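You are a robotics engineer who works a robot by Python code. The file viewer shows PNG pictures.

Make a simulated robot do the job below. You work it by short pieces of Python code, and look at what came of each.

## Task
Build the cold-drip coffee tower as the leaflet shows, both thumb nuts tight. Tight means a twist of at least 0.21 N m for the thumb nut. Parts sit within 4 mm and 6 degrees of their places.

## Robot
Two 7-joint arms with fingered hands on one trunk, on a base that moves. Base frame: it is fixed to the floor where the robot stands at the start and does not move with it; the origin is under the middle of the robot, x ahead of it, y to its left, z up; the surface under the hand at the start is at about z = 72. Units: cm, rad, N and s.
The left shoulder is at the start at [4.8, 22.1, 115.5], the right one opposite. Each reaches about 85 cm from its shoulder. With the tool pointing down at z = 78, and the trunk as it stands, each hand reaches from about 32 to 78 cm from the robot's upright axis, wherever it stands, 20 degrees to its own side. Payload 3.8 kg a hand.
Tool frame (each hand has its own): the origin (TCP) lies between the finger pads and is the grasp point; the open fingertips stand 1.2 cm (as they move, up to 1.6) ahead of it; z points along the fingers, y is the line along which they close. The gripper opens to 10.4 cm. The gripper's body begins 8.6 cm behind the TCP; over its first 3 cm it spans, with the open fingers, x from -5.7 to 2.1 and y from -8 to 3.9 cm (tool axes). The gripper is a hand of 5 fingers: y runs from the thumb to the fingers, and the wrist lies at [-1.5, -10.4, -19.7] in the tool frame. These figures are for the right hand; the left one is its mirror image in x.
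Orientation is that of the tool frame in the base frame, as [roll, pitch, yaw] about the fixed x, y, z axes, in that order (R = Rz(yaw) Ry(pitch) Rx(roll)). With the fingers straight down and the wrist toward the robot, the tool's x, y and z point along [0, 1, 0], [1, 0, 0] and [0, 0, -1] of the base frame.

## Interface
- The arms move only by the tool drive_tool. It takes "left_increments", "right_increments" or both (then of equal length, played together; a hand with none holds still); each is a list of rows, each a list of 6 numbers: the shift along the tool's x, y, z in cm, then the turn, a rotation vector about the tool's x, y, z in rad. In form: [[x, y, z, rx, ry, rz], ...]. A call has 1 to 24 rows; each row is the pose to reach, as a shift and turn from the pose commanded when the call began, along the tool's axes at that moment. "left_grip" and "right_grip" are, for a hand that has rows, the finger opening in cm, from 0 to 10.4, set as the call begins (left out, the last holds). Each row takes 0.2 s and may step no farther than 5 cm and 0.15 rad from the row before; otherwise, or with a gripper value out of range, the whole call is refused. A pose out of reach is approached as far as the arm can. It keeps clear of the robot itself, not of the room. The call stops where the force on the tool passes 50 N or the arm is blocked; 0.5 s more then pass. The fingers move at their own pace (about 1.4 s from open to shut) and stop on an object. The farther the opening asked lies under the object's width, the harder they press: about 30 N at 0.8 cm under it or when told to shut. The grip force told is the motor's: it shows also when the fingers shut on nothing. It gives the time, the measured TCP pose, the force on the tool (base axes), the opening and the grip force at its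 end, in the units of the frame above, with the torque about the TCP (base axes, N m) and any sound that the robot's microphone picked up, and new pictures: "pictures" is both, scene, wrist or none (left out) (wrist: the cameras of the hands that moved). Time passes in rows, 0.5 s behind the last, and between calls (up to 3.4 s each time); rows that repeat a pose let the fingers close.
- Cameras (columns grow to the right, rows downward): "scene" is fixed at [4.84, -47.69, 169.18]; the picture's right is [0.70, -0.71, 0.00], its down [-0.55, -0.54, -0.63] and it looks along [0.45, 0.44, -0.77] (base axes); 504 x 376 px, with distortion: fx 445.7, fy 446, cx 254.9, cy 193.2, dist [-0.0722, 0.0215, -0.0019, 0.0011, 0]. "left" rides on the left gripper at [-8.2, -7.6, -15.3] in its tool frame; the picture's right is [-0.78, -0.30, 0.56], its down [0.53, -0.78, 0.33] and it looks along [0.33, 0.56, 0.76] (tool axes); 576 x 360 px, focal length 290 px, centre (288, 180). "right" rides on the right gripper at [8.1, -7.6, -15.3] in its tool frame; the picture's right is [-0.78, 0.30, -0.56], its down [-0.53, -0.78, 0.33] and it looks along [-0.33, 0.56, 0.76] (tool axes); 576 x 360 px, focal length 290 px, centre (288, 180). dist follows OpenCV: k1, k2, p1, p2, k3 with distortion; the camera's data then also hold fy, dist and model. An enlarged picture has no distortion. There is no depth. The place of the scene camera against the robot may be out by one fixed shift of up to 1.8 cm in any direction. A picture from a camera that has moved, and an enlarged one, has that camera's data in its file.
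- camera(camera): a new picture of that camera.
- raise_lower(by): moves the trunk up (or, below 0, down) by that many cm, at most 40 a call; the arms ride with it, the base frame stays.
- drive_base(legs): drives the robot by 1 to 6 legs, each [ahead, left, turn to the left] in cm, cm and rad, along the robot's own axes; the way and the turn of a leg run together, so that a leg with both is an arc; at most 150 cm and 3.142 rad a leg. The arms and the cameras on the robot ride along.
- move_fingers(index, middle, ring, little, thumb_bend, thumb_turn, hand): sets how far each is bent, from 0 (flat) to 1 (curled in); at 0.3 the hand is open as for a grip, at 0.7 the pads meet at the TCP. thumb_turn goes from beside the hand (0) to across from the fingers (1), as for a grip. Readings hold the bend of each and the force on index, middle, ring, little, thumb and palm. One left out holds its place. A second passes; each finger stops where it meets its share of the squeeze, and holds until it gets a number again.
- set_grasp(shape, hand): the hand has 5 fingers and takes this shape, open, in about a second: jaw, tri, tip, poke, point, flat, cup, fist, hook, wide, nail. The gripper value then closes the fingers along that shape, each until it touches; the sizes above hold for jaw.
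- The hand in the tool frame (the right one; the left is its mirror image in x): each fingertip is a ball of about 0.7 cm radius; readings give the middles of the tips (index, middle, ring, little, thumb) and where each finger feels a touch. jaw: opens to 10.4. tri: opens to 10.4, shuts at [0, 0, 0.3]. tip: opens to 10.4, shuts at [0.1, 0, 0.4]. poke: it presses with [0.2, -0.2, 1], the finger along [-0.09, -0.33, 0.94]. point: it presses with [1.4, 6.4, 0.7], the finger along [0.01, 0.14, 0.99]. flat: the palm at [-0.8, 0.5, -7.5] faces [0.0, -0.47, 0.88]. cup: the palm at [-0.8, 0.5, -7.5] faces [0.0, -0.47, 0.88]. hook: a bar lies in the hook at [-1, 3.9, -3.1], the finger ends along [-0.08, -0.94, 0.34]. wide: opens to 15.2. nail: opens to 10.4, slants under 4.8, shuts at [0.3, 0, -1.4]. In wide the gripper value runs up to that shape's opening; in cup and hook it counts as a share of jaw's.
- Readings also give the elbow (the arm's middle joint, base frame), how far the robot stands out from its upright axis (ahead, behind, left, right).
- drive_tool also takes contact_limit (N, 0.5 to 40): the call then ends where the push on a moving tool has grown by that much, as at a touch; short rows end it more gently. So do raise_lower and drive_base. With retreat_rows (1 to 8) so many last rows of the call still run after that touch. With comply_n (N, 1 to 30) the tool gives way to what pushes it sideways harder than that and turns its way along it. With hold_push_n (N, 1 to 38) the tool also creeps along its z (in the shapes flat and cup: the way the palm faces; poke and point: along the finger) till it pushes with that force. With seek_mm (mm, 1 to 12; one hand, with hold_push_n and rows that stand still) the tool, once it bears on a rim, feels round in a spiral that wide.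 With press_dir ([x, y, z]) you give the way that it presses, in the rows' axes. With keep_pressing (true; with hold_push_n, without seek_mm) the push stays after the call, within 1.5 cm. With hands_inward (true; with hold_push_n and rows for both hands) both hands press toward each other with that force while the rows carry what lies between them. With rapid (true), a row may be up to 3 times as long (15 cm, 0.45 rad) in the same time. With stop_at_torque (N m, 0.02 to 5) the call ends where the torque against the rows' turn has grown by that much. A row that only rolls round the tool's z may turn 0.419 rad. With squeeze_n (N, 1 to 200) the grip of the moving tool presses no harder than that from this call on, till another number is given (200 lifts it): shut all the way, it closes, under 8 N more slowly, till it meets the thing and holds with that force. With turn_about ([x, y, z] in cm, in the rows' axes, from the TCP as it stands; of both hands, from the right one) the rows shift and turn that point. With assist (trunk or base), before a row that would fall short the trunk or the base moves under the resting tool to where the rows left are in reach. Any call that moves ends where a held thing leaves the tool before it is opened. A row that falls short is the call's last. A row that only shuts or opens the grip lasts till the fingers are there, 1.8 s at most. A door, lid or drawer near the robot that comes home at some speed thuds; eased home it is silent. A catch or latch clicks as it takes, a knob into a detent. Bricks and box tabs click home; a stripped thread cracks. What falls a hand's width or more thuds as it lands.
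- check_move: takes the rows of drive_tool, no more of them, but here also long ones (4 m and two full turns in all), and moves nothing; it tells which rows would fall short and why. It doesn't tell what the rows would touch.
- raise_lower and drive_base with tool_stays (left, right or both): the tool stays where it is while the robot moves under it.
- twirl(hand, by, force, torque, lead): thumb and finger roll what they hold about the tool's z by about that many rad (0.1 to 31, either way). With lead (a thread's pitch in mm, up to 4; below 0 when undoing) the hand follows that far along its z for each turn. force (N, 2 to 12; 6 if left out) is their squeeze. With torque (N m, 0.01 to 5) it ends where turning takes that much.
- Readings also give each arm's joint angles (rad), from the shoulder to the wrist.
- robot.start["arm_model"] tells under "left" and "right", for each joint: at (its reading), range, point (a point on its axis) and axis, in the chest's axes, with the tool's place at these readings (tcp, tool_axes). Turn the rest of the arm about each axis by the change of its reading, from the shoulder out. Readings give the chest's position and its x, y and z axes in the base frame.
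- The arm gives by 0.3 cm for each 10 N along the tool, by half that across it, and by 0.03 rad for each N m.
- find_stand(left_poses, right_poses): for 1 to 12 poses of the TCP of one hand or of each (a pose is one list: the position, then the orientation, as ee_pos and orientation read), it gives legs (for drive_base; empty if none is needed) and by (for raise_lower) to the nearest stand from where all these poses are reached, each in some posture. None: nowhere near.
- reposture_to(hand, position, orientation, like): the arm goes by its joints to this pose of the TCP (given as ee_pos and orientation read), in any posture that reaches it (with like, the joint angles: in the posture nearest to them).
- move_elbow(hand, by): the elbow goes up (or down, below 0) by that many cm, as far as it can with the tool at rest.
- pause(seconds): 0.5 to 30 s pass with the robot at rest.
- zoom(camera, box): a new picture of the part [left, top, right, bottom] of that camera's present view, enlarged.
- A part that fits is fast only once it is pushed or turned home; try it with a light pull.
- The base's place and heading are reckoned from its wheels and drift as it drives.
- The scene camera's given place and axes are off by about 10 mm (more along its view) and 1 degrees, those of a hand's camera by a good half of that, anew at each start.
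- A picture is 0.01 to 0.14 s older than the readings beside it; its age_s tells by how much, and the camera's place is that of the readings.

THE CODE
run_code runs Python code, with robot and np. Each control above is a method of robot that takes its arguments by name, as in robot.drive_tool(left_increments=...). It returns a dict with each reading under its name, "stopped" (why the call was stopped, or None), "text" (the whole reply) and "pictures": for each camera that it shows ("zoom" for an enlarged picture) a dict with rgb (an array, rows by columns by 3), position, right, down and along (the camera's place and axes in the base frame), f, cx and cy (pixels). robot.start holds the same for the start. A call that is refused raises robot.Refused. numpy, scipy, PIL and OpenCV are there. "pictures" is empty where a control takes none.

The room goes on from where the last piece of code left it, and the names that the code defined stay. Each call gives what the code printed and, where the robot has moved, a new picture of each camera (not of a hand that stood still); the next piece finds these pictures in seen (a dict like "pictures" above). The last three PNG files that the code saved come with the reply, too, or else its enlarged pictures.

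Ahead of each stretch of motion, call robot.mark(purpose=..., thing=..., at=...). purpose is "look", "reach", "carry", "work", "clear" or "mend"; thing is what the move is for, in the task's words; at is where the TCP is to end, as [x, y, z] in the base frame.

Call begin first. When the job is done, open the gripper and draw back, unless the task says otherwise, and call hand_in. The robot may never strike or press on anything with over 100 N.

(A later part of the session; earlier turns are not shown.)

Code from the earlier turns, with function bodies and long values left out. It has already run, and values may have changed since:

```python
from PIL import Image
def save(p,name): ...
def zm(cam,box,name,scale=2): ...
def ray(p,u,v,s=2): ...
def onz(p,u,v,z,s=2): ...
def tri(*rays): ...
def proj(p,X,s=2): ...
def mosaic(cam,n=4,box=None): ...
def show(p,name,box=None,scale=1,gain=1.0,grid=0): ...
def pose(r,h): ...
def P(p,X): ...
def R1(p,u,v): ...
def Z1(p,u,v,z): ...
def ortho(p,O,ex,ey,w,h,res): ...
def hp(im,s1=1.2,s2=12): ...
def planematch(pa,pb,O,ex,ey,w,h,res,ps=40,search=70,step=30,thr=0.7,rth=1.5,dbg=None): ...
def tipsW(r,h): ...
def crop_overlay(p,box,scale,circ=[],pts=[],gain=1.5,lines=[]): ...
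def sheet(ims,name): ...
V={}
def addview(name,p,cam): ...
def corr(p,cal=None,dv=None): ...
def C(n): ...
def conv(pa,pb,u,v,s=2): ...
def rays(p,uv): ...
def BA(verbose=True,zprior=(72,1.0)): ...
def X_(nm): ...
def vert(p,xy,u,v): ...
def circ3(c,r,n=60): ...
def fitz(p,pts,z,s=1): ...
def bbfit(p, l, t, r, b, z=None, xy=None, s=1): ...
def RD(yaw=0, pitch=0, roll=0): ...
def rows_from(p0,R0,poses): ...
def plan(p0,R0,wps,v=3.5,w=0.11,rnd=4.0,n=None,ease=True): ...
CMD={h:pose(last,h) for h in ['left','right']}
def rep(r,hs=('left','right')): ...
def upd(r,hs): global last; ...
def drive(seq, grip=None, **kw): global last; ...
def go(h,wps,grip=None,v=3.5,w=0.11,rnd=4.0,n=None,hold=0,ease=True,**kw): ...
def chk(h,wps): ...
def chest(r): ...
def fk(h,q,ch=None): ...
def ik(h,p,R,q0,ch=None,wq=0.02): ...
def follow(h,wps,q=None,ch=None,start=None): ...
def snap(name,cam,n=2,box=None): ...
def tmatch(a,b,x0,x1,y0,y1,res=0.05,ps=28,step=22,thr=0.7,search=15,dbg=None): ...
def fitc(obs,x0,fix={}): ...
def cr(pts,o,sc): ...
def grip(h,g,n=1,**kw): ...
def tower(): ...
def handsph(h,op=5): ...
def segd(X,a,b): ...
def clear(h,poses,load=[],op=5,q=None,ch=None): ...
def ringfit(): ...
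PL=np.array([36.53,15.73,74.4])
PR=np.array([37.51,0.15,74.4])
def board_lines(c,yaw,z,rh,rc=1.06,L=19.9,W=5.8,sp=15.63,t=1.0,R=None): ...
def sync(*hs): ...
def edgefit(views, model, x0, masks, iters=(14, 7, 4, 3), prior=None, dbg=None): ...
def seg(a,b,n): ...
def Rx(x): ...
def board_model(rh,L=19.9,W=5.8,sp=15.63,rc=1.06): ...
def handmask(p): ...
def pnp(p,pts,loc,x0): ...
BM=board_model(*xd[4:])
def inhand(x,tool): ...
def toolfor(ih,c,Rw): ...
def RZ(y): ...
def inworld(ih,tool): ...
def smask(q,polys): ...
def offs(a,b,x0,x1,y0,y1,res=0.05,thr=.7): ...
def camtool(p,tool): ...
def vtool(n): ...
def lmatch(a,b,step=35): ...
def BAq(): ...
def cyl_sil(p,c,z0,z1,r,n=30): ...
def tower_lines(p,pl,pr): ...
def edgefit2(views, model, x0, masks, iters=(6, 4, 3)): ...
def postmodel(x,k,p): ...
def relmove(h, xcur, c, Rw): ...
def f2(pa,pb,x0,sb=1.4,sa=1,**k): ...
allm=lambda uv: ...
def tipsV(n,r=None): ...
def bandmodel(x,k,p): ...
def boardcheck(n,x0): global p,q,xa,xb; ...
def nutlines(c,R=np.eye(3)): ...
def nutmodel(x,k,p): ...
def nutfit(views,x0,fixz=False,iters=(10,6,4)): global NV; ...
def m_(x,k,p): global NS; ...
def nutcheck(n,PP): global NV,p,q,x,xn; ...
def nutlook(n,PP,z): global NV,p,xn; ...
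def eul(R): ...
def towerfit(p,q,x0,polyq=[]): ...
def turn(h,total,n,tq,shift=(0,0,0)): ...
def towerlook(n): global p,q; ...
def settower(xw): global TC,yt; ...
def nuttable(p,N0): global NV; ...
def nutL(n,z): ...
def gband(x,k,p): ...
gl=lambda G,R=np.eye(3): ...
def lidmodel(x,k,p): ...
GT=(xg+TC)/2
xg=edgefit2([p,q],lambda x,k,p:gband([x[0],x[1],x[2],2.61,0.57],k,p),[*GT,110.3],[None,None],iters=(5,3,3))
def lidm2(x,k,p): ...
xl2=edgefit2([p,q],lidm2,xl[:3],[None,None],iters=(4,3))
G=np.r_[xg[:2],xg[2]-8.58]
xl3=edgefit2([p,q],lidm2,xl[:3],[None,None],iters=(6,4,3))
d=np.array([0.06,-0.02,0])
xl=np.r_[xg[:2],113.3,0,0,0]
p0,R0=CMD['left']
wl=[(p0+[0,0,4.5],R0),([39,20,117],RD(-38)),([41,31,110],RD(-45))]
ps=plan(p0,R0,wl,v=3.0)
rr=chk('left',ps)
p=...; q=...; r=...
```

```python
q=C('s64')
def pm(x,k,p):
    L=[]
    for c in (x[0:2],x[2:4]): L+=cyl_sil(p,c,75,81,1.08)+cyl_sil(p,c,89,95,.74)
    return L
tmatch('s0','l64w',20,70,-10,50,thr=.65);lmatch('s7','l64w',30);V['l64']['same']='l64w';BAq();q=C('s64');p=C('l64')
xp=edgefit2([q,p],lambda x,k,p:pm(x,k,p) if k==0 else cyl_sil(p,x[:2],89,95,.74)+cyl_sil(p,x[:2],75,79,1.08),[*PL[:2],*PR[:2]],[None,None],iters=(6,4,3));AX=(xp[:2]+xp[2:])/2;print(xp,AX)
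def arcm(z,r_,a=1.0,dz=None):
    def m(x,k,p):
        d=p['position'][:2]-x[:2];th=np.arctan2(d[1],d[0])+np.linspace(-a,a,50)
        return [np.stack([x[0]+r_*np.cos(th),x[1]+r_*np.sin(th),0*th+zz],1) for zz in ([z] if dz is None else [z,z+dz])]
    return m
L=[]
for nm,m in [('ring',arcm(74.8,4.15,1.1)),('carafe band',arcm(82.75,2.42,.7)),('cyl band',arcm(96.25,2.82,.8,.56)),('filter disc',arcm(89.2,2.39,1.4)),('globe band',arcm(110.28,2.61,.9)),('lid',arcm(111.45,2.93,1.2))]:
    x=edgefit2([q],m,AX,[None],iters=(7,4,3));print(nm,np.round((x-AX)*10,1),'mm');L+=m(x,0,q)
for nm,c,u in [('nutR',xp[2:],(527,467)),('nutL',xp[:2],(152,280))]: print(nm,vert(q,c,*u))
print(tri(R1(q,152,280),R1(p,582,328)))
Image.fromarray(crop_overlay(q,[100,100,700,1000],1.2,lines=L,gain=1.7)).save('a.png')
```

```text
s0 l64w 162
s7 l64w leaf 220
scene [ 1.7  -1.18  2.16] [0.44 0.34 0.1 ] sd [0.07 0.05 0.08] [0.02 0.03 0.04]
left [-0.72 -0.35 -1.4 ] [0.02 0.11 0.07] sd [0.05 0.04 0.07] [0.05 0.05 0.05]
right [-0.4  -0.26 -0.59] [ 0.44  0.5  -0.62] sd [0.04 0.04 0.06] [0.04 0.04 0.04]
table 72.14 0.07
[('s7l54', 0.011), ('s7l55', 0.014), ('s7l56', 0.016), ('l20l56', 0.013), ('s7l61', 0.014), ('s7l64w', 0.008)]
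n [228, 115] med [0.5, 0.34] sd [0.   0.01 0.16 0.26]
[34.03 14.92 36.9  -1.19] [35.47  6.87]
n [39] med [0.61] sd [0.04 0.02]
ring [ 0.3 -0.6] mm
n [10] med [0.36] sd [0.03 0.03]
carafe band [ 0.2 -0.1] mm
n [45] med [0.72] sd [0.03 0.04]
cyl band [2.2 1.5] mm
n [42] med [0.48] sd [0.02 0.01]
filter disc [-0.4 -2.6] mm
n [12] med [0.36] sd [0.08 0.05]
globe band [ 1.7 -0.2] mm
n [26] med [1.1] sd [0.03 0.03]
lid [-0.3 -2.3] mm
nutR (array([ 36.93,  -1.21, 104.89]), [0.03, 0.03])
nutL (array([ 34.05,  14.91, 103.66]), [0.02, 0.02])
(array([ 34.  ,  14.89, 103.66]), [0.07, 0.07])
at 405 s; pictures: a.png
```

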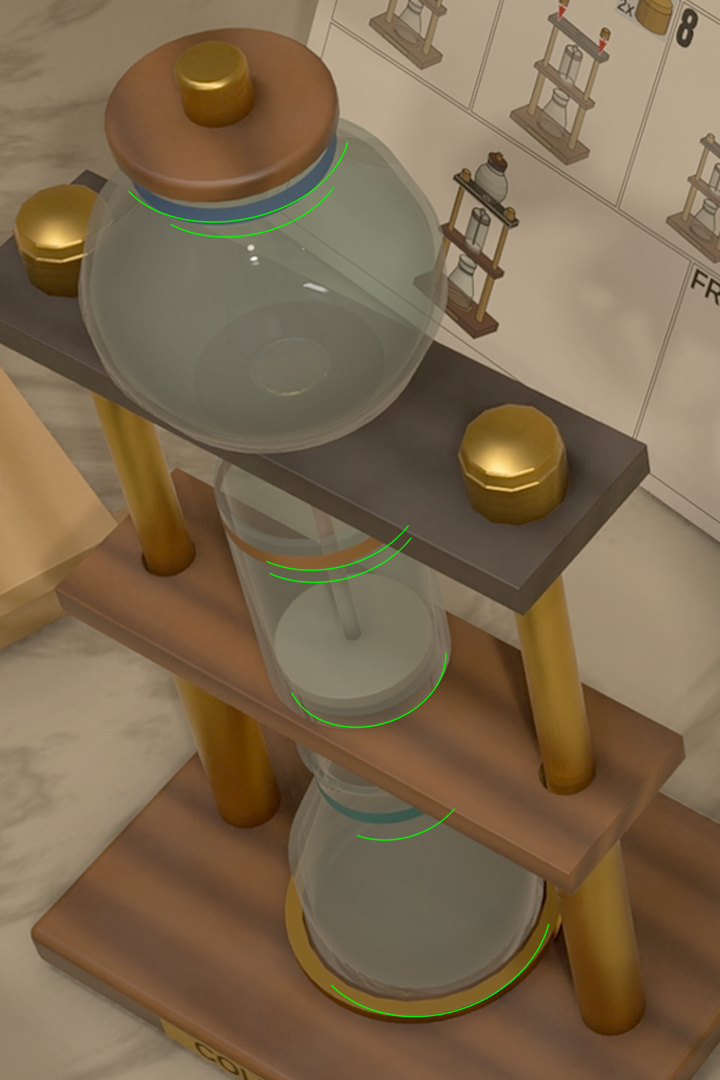

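```python
def pp(x): return np.r_[x[:2],x[:2]-15.62*RZ(x[2])[:2,1]]
xq=edgefit2([q,p],lambda x,k,p:pm(pp(x),k,p) if k==0 else cyl_sil(p,x[:2],89,95,.74)+cyl_sil(p,x[:2],75,79,1.08),[*xp[:2],12.8],[None,None],iters=(5,4,3));xp=pp(xq);AX=(xp[:2]+xp[2:])/2;print(xq,AX,'moved',np.linalg.norm(AX-[36.95,8.01]),xq[2]-3.7)
L=[]
for nm,m in [('ring',arcm(74.8,4.15,1.1)),('carafe band',arcm(82.75,2.42,.7)),('cyl band',arcm(96.25,2.82,.8,.56)),('filter disc',arcm(89.2,2.39,1.4)),('globe band',arcm(110.28,2.61,.9)),('lid',arcm(111.45,2.93,1.2))]:
    x=edgefit2([q],m,AX,[None],iters=(6,4,3));print(nm,np.round((x-AX)*10,1),'mm');L+=m(x,0,q)
for nm,c,u in [('nutR',xp[2:],(527,467)),('nutL',xp[:2],(152,280))]: print(nm,vert(q,c,*u))
Image.fromarray(crop_overlay(q,[100,100,700,1000],1.2,lines=L,gain=1.7)).save('a.png')
```

```text
n [230, 116] med [0.72, 0.27] sd [0.   0.01 0.06]
[34.03 14.91 12.56] [35.73  7.29] moved 1.4166556310444598 8.855673320885355
n [49] med [0.44] sd [0.02 0.01]
ring [-0.1  2.2] mm
n [41] med [0.08] sd [0.02 0.02]
carafe band [0.8 1. ] mm
n [59] med [0.14] sd [0.02 0.01]
cyl band [-1.6 -1.2] mm
n [45] med [0.19] sd [0.01 0.01]
filter disc [-1.1  1.1] mm
n [49] med [0.02] sd [0.01 0.01]
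globe band [-0.   0.5] mm
n [49] med [0.22] sd [0.01 0.01]
lid [-0.2  0.4] mm
nutR (array([ 37.46,  -0.36, 103.73]), [0.04, 0.04])
nutL (array([ 34.05,  14.9 , 103.66]), [0.02, 0.02])
at 405 s; pictures: a.png
```

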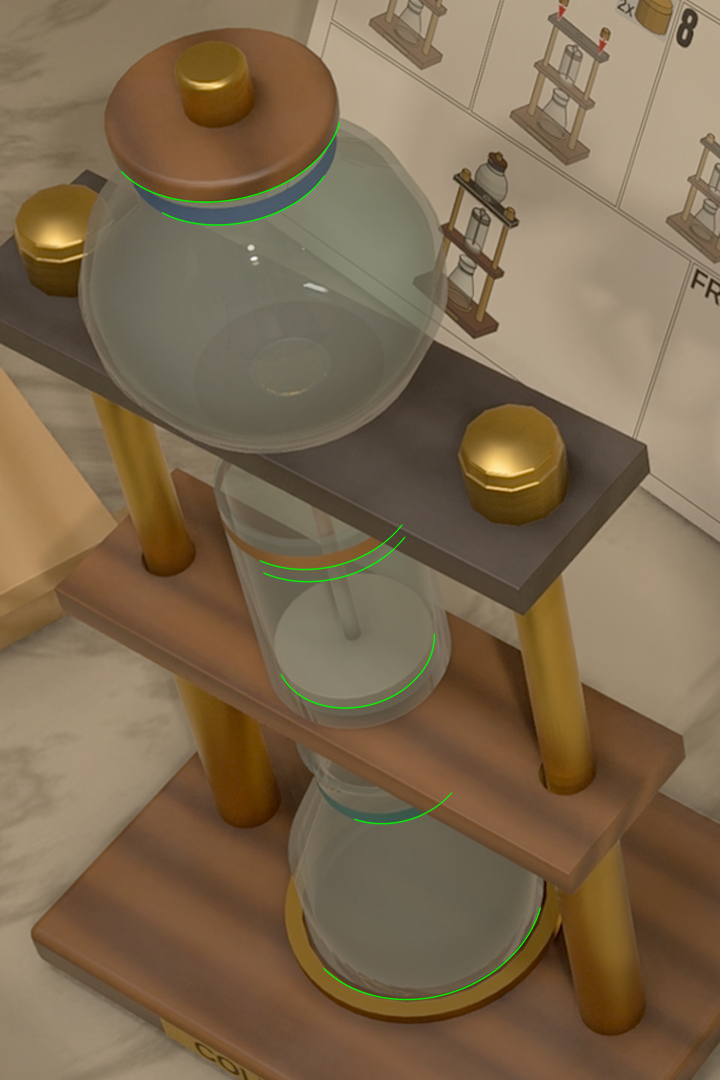

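```python
m=lambda x,k,p:arcm(96.25,2.82,.55,.56)(x,k,p)+cyl_sil(p,x[:2],89.5,94,2.8)
x=edgefit2([q],m,AX+[0.1,0.25],[None],iters=(4,3,2));print('cyl',np.round((x-AX)*10,1))
xb2=edgefit([q,p],lambda y:BM(np.r_[y[:3],0,0,y[3]])[:4],[*AX,88.15,12.6],[allm,allm],iters=(5,3,3));print('brown',xb2,np.round((xb2[:2]-AX)*10,1),'cyl vs board',np.round((x-xb2[:2])*10,1))
Image.fromarray(crop_overlay(q,[130,450,700,860],1.7,lines=m(x,0,q)+BM(np.r_[xb2[:3],0,0,xb2[3]]),gain=1.7)).save('a.png')
```

```text
n [140] med [0.01] sd [0.01 0.01]
cyl [0.4 3. ]
edgefit n [205, 118] med 0.3 sd [0.01 0.01 0.01 0.03]
brown [35.7   7.37 88.25 12.57] [-0.3  0.8] cyl vs board [0.7 2.2]
at 405 s; pictures: a.png
```

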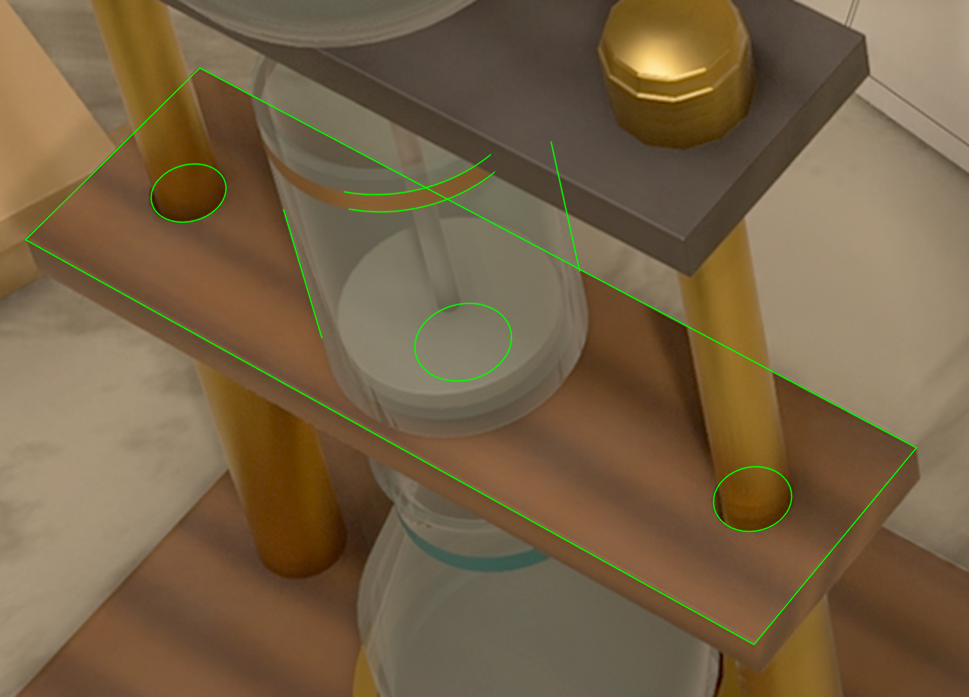

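Request:
hand_in()

```text
Handed in.
```

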